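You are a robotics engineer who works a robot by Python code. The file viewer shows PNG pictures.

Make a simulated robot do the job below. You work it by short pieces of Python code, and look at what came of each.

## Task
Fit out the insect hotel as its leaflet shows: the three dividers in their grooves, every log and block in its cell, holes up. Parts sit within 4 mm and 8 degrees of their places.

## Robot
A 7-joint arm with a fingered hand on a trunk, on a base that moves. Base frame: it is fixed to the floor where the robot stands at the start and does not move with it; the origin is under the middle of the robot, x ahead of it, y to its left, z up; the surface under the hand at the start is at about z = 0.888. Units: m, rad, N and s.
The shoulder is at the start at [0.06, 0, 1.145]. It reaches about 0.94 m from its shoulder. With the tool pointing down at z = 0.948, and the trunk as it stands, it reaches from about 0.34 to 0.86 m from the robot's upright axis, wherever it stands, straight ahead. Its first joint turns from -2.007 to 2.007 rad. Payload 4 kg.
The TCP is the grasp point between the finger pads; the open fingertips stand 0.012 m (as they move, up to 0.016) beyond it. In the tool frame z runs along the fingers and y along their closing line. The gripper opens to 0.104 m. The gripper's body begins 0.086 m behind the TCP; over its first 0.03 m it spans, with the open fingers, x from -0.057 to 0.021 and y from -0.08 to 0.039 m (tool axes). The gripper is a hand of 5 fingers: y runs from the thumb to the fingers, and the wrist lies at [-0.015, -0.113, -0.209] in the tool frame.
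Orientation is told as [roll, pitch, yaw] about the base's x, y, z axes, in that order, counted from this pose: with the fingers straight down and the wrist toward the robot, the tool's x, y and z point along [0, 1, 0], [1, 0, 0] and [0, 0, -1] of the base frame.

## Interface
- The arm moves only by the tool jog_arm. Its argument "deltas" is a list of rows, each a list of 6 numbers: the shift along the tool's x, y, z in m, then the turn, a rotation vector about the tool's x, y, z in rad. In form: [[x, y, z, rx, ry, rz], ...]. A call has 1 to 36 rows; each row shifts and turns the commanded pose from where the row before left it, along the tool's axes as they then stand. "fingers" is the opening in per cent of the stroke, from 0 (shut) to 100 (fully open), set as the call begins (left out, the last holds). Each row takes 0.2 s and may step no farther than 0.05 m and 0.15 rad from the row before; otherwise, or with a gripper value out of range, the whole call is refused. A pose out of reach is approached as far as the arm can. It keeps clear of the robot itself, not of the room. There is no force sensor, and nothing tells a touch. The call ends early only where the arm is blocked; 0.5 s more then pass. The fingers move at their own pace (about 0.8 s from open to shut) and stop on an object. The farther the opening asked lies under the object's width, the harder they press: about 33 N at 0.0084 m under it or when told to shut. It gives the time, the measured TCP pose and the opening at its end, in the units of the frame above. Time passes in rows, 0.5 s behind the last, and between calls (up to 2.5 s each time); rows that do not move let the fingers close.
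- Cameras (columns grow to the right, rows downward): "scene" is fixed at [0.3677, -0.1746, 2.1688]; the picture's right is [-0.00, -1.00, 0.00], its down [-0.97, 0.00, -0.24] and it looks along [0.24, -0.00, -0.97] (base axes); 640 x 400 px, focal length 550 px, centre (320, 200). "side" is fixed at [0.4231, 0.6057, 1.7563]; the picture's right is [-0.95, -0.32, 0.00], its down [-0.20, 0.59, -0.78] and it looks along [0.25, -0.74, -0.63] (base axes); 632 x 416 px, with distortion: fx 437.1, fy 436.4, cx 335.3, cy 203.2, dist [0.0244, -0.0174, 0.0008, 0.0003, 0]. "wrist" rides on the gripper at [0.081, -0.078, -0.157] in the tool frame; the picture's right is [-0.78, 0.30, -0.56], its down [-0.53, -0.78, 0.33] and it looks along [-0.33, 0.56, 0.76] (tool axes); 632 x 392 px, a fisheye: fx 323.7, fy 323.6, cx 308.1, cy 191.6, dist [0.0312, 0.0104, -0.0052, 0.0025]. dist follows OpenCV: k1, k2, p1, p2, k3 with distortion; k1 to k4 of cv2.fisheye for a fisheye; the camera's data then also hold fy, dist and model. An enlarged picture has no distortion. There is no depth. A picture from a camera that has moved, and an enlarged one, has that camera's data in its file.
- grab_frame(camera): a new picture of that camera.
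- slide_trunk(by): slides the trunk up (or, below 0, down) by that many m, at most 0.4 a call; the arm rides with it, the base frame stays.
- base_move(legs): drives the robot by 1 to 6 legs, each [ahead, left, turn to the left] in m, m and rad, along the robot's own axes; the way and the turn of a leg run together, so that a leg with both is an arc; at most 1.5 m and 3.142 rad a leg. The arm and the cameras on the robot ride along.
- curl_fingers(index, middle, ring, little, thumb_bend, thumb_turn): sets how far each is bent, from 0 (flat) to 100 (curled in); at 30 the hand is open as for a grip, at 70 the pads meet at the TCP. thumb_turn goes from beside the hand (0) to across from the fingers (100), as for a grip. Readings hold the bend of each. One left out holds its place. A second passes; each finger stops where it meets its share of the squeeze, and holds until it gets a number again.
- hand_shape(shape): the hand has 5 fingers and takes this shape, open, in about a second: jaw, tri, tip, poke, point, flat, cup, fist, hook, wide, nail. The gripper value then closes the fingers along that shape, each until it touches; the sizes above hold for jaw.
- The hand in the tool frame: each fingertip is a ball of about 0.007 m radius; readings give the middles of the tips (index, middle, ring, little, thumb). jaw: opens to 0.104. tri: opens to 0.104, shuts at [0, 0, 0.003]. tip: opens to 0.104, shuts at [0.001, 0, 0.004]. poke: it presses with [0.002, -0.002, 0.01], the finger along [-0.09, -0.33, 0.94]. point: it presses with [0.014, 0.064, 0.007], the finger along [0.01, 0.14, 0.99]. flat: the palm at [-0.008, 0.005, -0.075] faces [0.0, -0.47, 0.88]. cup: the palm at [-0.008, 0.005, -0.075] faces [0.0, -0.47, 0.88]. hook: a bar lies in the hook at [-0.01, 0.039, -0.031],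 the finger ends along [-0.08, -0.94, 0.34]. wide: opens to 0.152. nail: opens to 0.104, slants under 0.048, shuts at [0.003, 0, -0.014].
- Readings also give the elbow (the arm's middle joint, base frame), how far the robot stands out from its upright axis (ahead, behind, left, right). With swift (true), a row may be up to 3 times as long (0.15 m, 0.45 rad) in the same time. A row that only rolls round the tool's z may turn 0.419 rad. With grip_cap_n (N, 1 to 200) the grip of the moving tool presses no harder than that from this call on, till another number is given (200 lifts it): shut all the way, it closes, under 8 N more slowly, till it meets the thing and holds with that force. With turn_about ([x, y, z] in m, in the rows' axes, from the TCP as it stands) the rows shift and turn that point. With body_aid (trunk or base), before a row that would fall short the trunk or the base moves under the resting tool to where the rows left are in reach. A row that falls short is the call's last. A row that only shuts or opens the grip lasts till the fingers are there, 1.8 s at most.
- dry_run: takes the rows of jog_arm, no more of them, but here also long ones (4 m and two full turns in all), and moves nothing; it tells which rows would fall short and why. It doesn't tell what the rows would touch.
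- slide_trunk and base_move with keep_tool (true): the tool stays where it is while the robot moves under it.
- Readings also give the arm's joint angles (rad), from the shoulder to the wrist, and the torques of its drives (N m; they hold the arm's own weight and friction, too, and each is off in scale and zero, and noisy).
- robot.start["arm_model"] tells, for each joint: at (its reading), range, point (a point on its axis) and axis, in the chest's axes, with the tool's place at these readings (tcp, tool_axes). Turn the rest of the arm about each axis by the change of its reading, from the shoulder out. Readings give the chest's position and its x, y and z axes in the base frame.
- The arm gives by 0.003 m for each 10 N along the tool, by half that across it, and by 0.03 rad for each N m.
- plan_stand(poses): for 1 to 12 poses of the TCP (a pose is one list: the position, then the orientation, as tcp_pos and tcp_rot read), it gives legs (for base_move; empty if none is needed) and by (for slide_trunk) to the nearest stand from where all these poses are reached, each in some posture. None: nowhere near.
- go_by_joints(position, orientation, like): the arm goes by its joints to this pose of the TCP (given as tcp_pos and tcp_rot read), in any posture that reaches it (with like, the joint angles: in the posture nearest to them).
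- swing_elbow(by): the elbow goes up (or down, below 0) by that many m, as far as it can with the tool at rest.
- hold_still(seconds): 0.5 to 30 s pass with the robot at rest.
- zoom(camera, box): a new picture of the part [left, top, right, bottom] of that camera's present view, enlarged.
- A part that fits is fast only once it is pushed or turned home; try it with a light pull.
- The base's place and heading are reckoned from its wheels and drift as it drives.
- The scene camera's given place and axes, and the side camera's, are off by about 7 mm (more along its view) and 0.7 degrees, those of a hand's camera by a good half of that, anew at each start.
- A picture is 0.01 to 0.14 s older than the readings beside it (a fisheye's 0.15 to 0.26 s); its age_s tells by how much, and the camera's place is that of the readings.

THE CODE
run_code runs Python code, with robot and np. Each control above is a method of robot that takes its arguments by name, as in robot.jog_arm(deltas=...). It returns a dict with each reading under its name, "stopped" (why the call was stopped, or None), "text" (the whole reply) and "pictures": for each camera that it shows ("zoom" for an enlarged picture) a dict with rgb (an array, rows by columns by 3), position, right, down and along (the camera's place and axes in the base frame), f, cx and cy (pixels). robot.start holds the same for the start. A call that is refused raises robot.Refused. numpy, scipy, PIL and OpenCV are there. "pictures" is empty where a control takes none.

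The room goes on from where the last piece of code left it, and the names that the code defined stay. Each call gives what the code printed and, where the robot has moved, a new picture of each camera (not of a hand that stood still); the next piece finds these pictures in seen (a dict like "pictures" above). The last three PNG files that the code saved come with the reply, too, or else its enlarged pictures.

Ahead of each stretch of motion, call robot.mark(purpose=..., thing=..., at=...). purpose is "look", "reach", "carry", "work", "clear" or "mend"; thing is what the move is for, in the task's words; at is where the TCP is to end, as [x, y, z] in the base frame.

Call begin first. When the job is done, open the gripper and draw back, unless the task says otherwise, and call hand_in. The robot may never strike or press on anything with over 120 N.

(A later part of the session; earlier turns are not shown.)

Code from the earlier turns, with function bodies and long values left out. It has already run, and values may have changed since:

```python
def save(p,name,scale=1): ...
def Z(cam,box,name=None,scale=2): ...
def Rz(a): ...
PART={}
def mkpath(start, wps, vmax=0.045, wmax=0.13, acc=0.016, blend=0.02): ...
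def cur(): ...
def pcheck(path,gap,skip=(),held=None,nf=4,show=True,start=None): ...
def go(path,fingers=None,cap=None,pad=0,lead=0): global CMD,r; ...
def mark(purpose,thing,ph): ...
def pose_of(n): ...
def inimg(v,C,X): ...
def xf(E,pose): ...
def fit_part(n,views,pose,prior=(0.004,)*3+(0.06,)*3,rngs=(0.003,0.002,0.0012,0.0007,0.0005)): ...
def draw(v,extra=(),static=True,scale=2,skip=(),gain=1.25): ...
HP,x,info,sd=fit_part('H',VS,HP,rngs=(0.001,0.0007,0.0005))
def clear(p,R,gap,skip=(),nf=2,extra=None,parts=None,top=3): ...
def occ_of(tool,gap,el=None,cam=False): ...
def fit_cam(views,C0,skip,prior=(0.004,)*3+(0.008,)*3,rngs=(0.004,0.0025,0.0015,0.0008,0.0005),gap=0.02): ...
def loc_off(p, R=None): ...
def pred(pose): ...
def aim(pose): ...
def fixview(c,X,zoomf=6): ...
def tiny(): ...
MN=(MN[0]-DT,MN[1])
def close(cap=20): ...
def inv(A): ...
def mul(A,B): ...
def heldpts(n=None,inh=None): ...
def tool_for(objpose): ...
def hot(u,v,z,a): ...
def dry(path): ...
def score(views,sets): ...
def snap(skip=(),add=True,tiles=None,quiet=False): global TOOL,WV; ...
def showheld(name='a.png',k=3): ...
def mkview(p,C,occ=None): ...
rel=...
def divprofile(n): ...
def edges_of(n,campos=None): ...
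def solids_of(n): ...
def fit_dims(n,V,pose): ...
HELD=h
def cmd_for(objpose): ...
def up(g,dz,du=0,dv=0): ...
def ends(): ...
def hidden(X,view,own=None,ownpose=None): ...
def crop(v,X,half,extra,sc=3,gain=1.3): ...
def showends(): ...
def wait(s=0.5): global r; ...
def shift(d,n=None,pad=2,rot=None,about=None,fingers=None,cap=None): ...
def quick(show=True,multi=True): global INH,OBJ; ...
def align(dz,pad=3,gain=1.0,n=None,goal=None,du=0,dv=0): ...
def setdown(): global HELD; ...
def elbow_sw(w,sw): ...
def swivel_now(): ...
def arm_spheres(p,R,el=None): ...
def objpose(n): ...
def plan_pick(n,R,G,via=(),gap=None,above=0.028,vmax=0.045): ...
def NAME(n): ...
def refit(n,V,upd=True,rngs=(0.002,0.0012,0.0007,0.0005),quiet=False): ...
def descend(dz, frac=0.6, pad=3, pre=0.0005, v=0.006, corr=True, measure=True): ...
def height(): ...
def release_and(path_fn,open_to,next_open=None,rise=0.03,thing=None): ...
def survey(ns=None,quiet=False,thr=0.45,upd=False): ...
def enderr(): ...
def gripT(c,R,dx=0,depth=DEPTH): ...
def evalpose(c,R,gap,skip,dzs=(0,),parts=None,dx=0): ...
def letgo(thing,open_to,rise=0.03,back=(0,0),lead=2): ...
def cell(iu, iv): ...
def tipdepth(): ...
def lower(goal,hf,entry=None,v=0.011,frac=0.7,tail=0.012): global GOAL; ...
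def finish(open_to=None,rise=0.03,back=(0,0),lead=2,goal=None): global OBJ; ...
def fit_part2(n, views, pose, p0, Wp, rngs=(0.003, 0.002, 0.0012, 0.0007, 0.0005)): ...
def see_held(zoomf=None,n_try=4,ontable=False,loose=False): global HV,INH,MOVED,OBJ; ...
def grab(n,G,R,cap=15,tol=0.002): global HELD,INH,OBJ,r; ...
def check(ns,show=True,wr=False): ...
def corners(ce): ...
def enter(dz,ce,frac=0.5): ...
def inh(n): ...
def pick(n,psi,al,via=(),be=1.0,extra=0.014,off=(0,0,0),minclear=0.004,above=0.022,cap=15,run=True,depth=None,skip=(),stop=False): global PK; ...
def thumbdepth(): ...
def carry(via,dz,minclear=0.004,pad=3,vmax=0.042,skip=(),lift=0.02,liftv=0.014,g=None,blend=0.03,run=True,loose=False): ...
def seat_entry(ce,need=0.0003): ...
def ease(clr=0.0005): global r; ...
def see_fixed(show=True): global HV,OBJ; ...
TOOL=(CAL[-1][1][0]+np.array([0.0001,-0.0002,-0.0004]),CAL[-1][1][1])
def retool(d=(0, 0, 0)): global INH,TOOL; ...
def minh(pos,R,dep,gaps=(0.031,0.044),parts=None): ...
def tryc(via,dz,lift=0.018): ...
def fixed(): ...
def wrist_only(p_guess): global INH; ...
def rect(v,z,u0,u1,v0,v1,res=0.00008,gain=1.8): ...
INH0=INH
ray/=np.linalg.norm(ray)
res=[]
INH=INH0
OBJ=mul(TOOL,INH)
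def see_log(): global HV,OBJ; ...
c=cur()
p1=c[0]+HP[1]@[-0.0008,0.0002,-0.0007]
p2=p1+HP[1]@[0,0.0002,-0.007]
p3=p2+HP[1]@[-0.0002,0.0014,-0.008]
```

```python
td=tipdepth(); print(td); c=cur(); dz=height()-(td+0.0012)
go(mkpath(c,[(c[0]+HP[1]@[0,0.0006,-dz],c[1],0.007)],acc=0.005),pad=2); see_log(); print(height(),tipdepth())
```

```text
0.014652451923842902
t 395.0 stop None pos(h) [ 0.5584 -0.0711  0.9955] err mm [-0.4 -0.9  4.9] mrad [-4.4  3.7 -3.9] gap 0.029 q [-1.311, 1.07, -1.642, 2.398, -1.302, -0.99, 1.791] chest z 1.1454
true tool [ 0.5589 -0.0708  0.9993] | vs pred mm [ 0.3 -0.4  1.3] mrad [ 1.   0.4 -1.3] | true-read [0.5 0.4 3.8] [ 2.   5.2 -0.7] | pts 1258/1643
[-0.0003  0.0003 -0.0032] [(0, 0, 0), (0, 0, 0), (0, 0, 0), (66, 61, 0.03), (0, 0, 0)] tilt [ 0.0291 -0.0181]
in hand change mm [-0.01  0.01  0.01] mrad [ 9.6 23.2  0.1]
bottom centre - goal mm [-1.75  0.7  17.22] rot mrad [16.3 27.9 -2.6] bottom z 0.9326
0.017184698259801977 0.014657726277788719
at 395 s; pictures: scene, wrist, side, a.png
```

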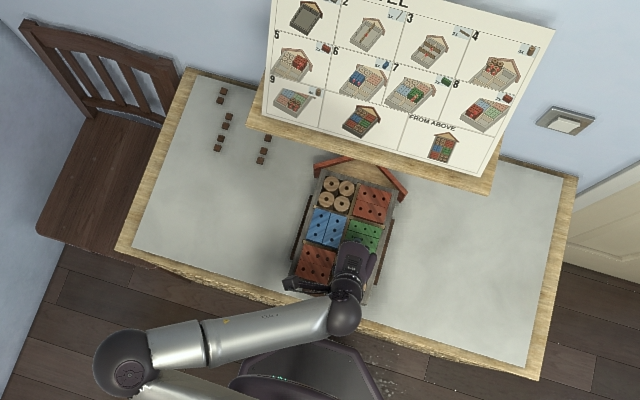

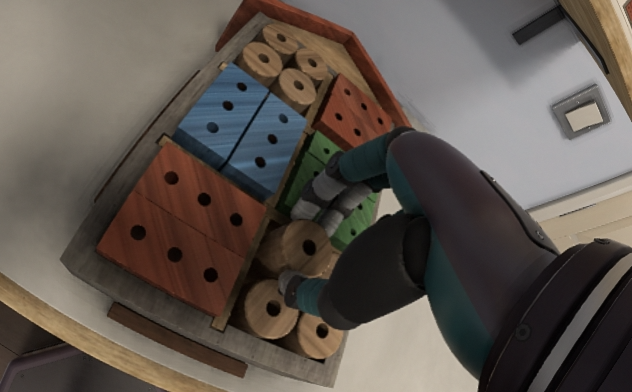

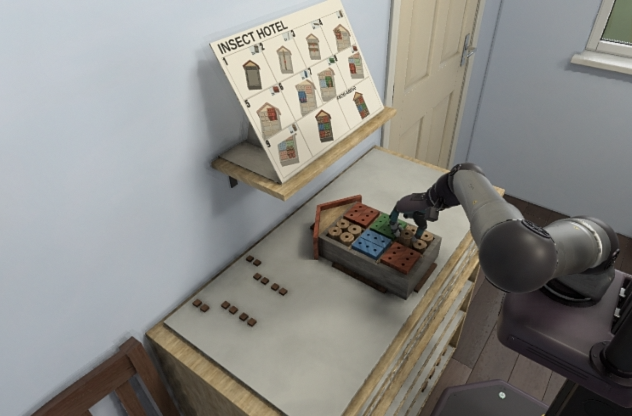

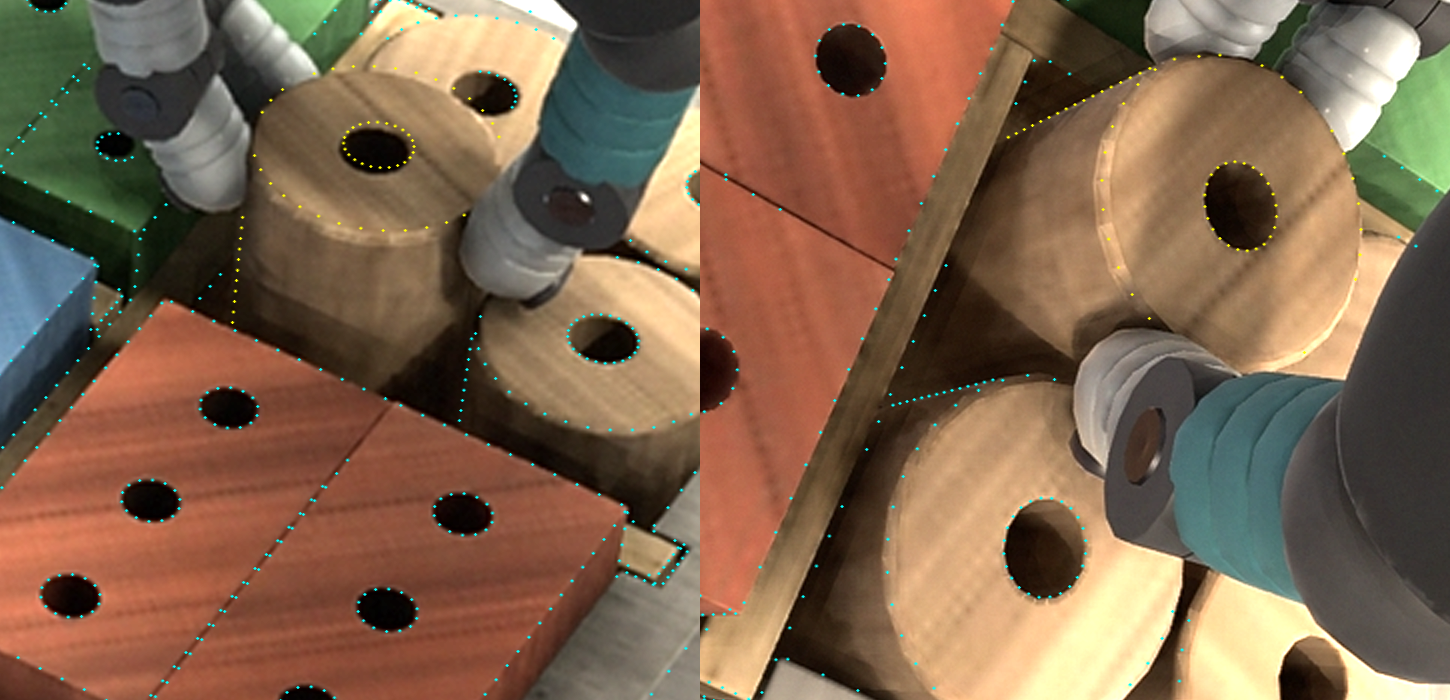

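```python
finish(open_to=(0.0357+0.012)/0.00104,rise=0.03)
snap(skip=['LF','LG'],add=False); check(['LF','LG','LH','LC'],wr=True)
c=cur(); SWS=(80,40,0,-35)
pathE=mkpath(c,[(c[0]+[0,-0.02,0.04],c[1]),((0.57,-0.30,1.10),c[1])],blend=0.04)
pcheck(pathE,0.104); dry(pathE)
```

```text
t 397.3 stop None pos(h) [ 0.5591 -0.07    1.0261] err mm [0.3 0.3 5.5] mrad [-4.4  3.7 -2.9] gap 0.0476 q [-1.36, 1.028, -1.754, 2.372, -1.442, -1.004, 1.869] chest z 1.1454
true tool [ 0.5579 -0.0706  1.0247] | vs pred mm [-0.6 -0.5 -3.2] mrad [ 1.9 -0.2 -1.7] | true-read [-1.2 -0.6 -1.4] [ 2.5  4.  -2. ] | pts 1336/1794
LF in hotel mm [-65.56 -22.02  12.44] yaw 0.01 pts [(67, 46), (67, 51)]
LG in hotel mm [-64.34 -58.63  12.6 ] yaw 0.01 pts [(55, 41), (34, 28)]
LH in hotel mm [-101.25  -22.48   12.57] yaw 0.01 pts [(76, 53), (78, 60)]
LC in hotel mm [-101.52  -59.26   13.04] yaw 0.01 pts [(60, 34), (35, 17)]
10 rows; clearances:
   ('LH', (0.0263, 'th', [0.559, -0.072, 1.023]))
   ('GA', (0.0277, 'f0', [0.559, -0.072, 1.023]))
   ('GC', (0.0289, 'f0', [0.559, -0.072, 1.023]))
   ('GB', (0.0315, 'f0', [0.559, -0.072, 1.023]))
   ('LC', (0.0405, 'th', [0.559, -0.077, 1.034]))
every row is in reach
at 397 s; pictures: scene, wrist, side, b.png
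```

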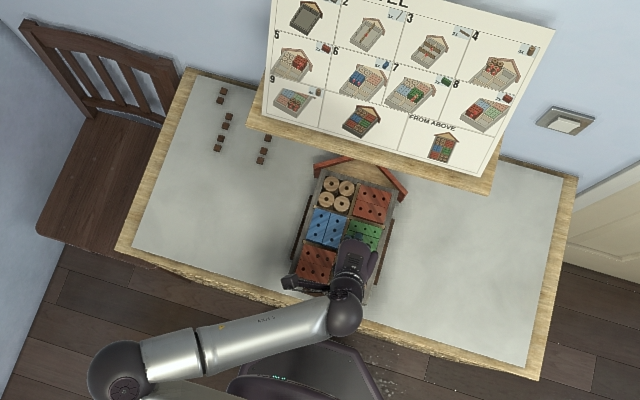

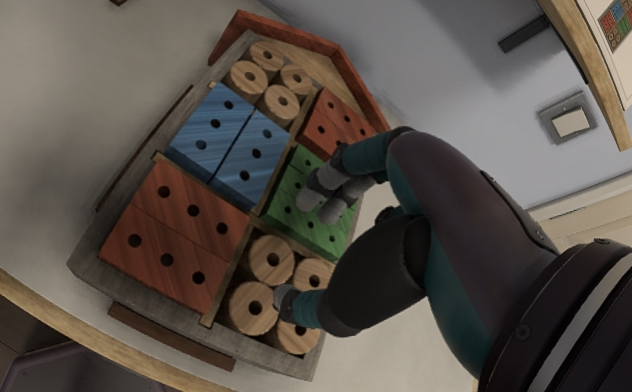

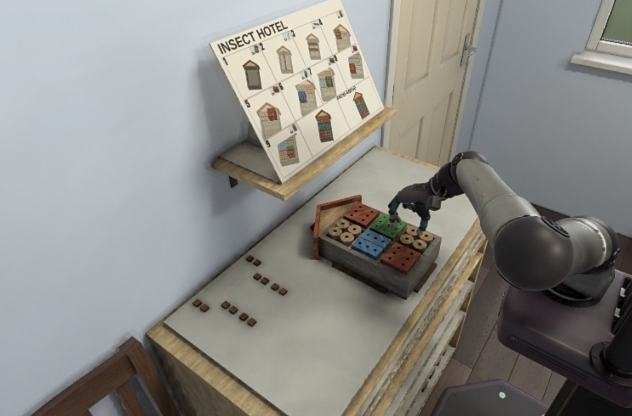

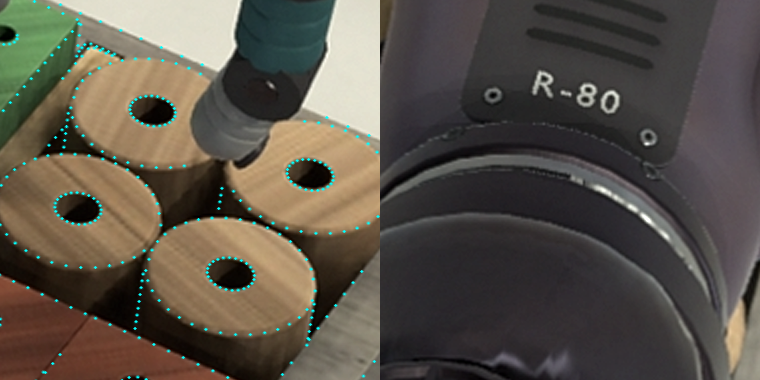

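```python
mark('clear','insect hotel',pathE[-1][0]); go(pathE,fingers=100,pad=1); TOOL=pred(cur())
NOM={'DL':(0,0,0),'D1':(41,0,0),'D2':(-41,0,0),
 'LB':(100.5,59.5),'LA':(100.5,22.5),'LD':(63.5,59.5),'LE':(63.5,22.5),'RC':(100.5,-41),'RD':(63.5,-41),
 'BB':(0,22.5),'BA':(0,59.5),'GB':(24.67,-41),'GA':(0,-41),'GC':(-24.67,-41),'RA':(-63.5,41),'RB':(-100.5,41),
 'LF':(-63.5,-22.5),'LG':(-63.5,-59.5),'LH':(-100.5,-22.5),'LC':(-100.5,-59.5)}
for n in NOM:
    X=PART[n]['c']; V=[fixview('D',X,6 if n[0]!='D' else 4),fixview('S',X,6 if n[0]!='D' else 4)]
    p0=(PART[n]['c'],HP[1]@Rz(np.radians(PART[n]['a'])))
    ps,x,info,sd=fit_part(n,V,p0,prior=(0.003,0.003,0.002,0.01,0.01,0.05 if n[0]!='L' else 1e-5),rngs=(0.002,0.0012,0.0007,0.0005))
    q=mul(inv(HP),ps); e=q[0][:2]*1000-NOM[n][:2]
    print(n,'at',(q[0]*1000).round(1),'off nominal %.1f mm'%np.linalg.norm(e),'yaw %.1f'%np.degrees(np.arctan2(q[1][1,0],q[1][0,0])),'tilt %.1f'%np.degrees(np.arccos(q[1][2,2])),[(a,b) for a,b,_ in info])
Z('scene',[230,150,470,310],'a.png',2); Z('scene',[400,115,490,171],'b.png',1); Z('side',[295,185,455,305],'c.png',2)
```

```text
t 399.8 stop None pos(h) [ 0.5687 -0.2995  1.1054] err mm [-1.3  0.5  5.4] mrad [-3.4  3.7 -2.9] gap 0.1013 q [-0.517, 0.698, -1.634, 2.0, -1.723, -1.222, 1.525] chest z 1.1445
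DL at [ 0.  -0.3  0. ] off nominal 0.3 mm yaw -180.0 tilt 0.7 [(50, 37), (117, 65)]
D1 at [41.1  0.1  0.3] off nominal 0.1 mm yaw 90.1 tilt 0.1 [(45, 35), (52, 39)]
D2 at [-41.7  -0.4   0.2] off nominal 0.8 mm yaw 90.2 tilt 0.2 [(51, 40), (77, 58)]
LB at [101.   59.1  12.1] off nominal 0.7 mm yaw -0.0 tilt 0.6 [(73, 55), (96, 58)]
LA at [100.7  23.4  12.3] off nominal 0.9 mm yaw 0.0 tilt 0.2 [(63, 44), (131, 102)]
LD at [63.4 59.9 12. ] off nominal 0.4 mm yaw 0.1 tilt 1.2 [(77, 63), (95, 57)]
LE at [63.4 24.2 12.2] off nominal 1.7 mm yaw 0.0 tilt 0.3 [(68, 53), (130, 88)]
RC at [100.9 -40.6  12.5] off nominal 0.5 mm yaw -90.2 tilt 0.7 [(119, 106), (120, 114)]
RD at [ 64.2 -41.3  12.3] off nominal 0.8 mm yaw -90.3 tilt 0.3 [(123, 101), (125, 119)]
BB at [ 0.4 22.  12.2] off nominal 0.6 mm yaw 0.1 tilt 0.4 [(117, 111), (128, 117)]
BA at [ 1.2 59.8 12.2] off nominal 1.3 mm yaw 0.2 tilt 0.2 [(124, 108), (134, 128)]
GB at [ 22.9 -41.6  12.5] off nominal 1.8 mm yaw -90.1 tilt 0.6 [(109, 74), (110, 108)]
GA at [ -1.8 -40.6  12.6] off nominal 1.8 mm yaw -90.2 tilt 1.6 [(109, 68), (106, 101)]
GC at [-25.6 -40.6  12.2] off nominal 1.0 mm yaw -90.0 tilt 0.6 [(113, 80), (112, 108)]
RA at [-64.8  41.2  12.1] off nominal 1.3 mm yaw -90.1 tilt 0.9 [(120, 104), (112, 101)]
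RB at [-101.1   41.    12.2] off nominal 0.6 mm yaw -89.9 tilt 0.3 [(124, 116), (139, 104)]
LF at [-65.4 -22.1  12.2] off nominal 2.0 mm yaw 0.0 tilt 0.2 [(67, 49), (102, 48)]
LG at [-64.1 -58.8  12.3] off nominal 0.9 mm yaw 0.0 tilt 0.4 [(67, 49), (123, 47)]
LH at [-101.1  -22.6   12.3] off nominal 0.6 mm yaw 0.0 tilt 0.2 [(76, 53), (104, 47)]
LC at [-101.   -60.    12.3] off nominal 0.7 mm yaw 0.0 tilt 0.5 [(73, 45), (135, 47)]
at 400 s; pictures: scene, wrist, side, a.png, b.png, c.png
```

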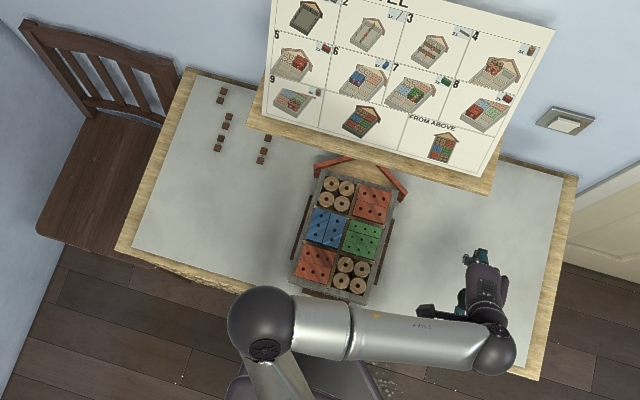

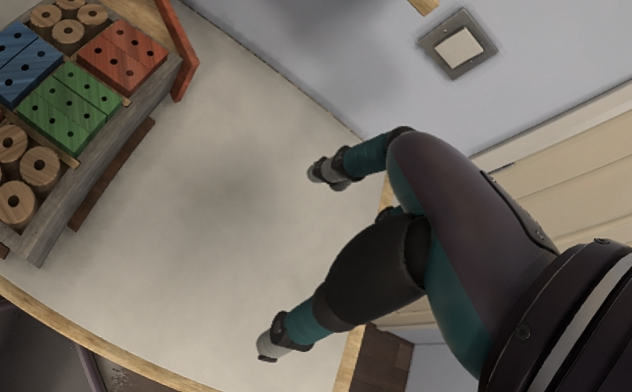

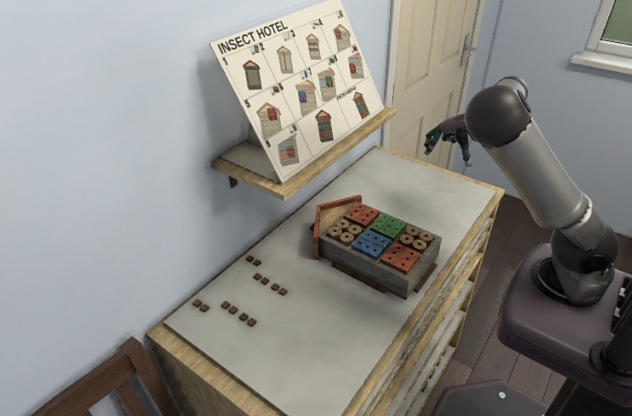

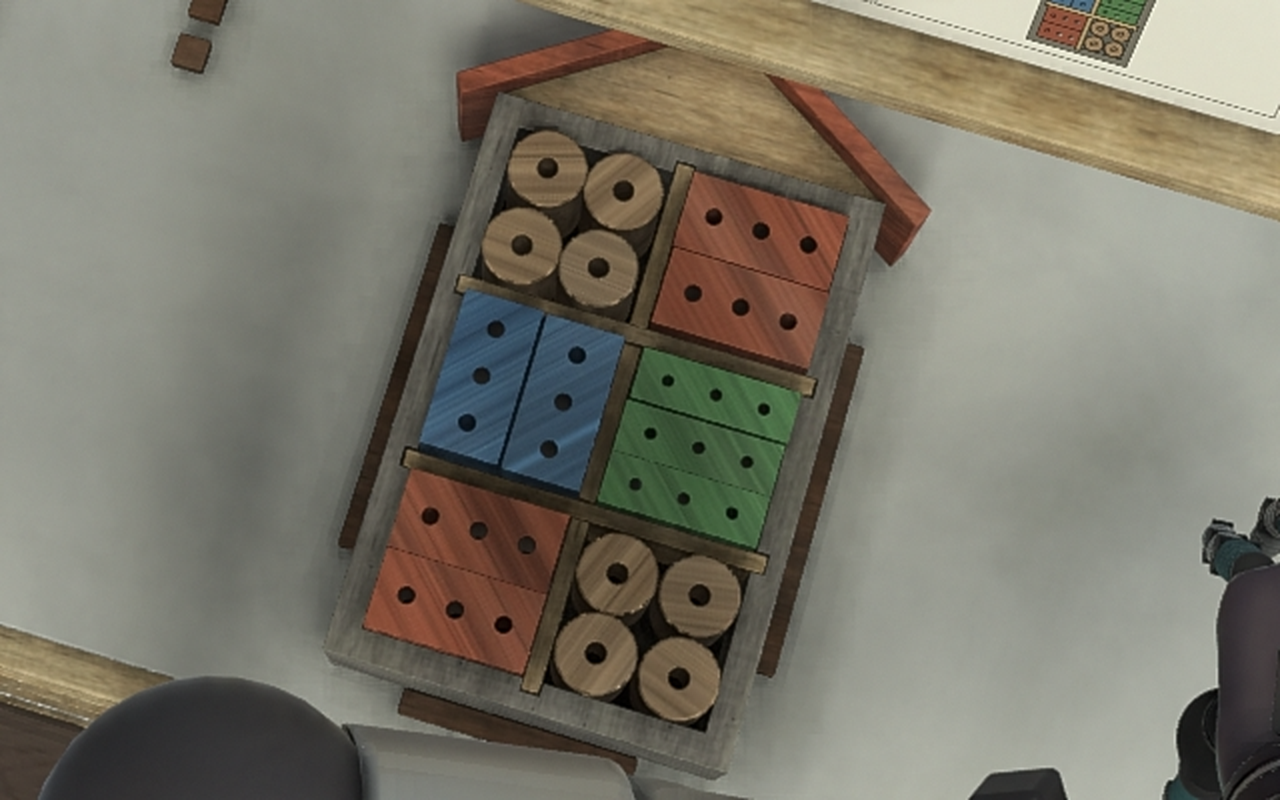

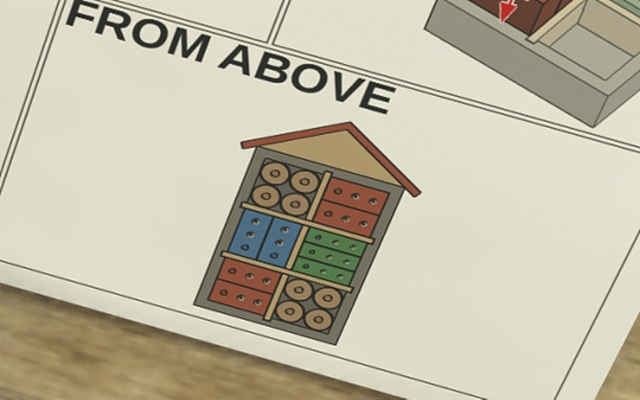

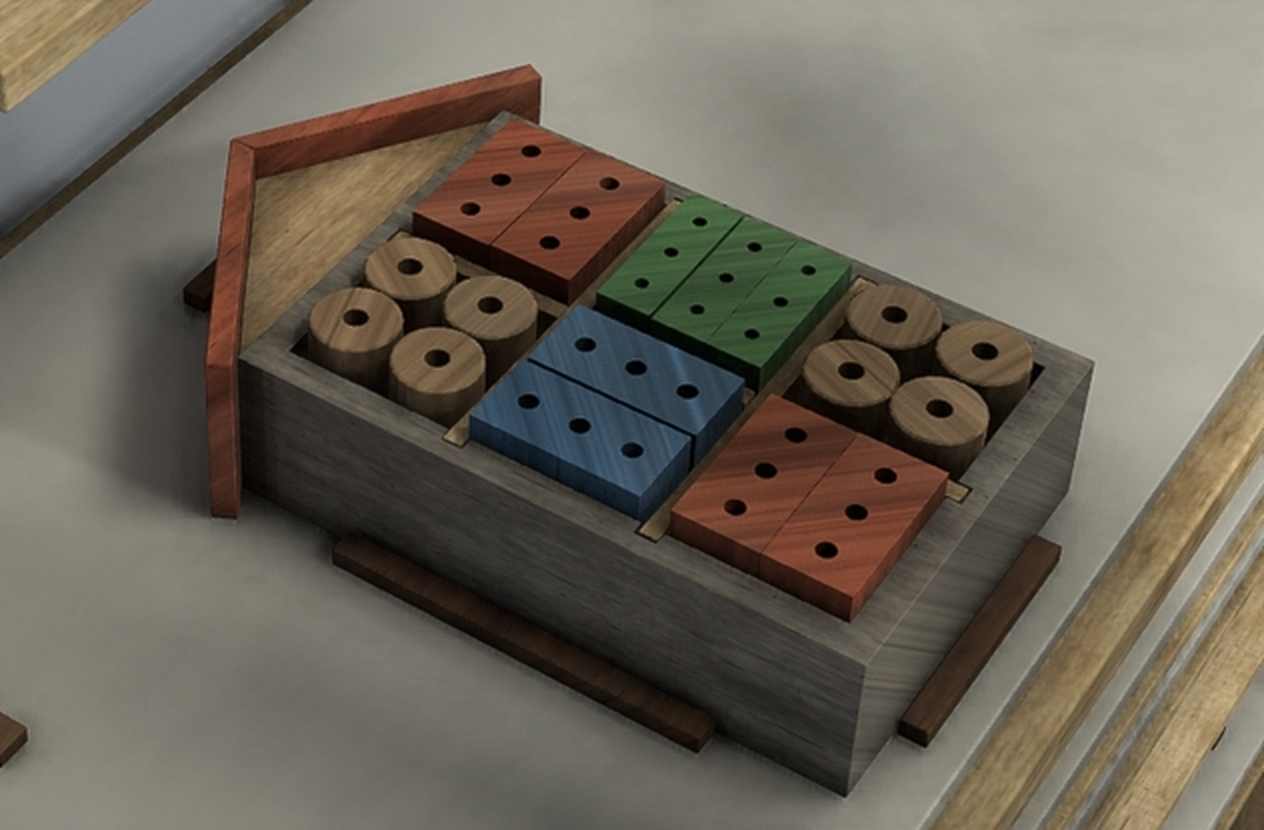

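Request:
hand_in()

```text
Handed in.
```

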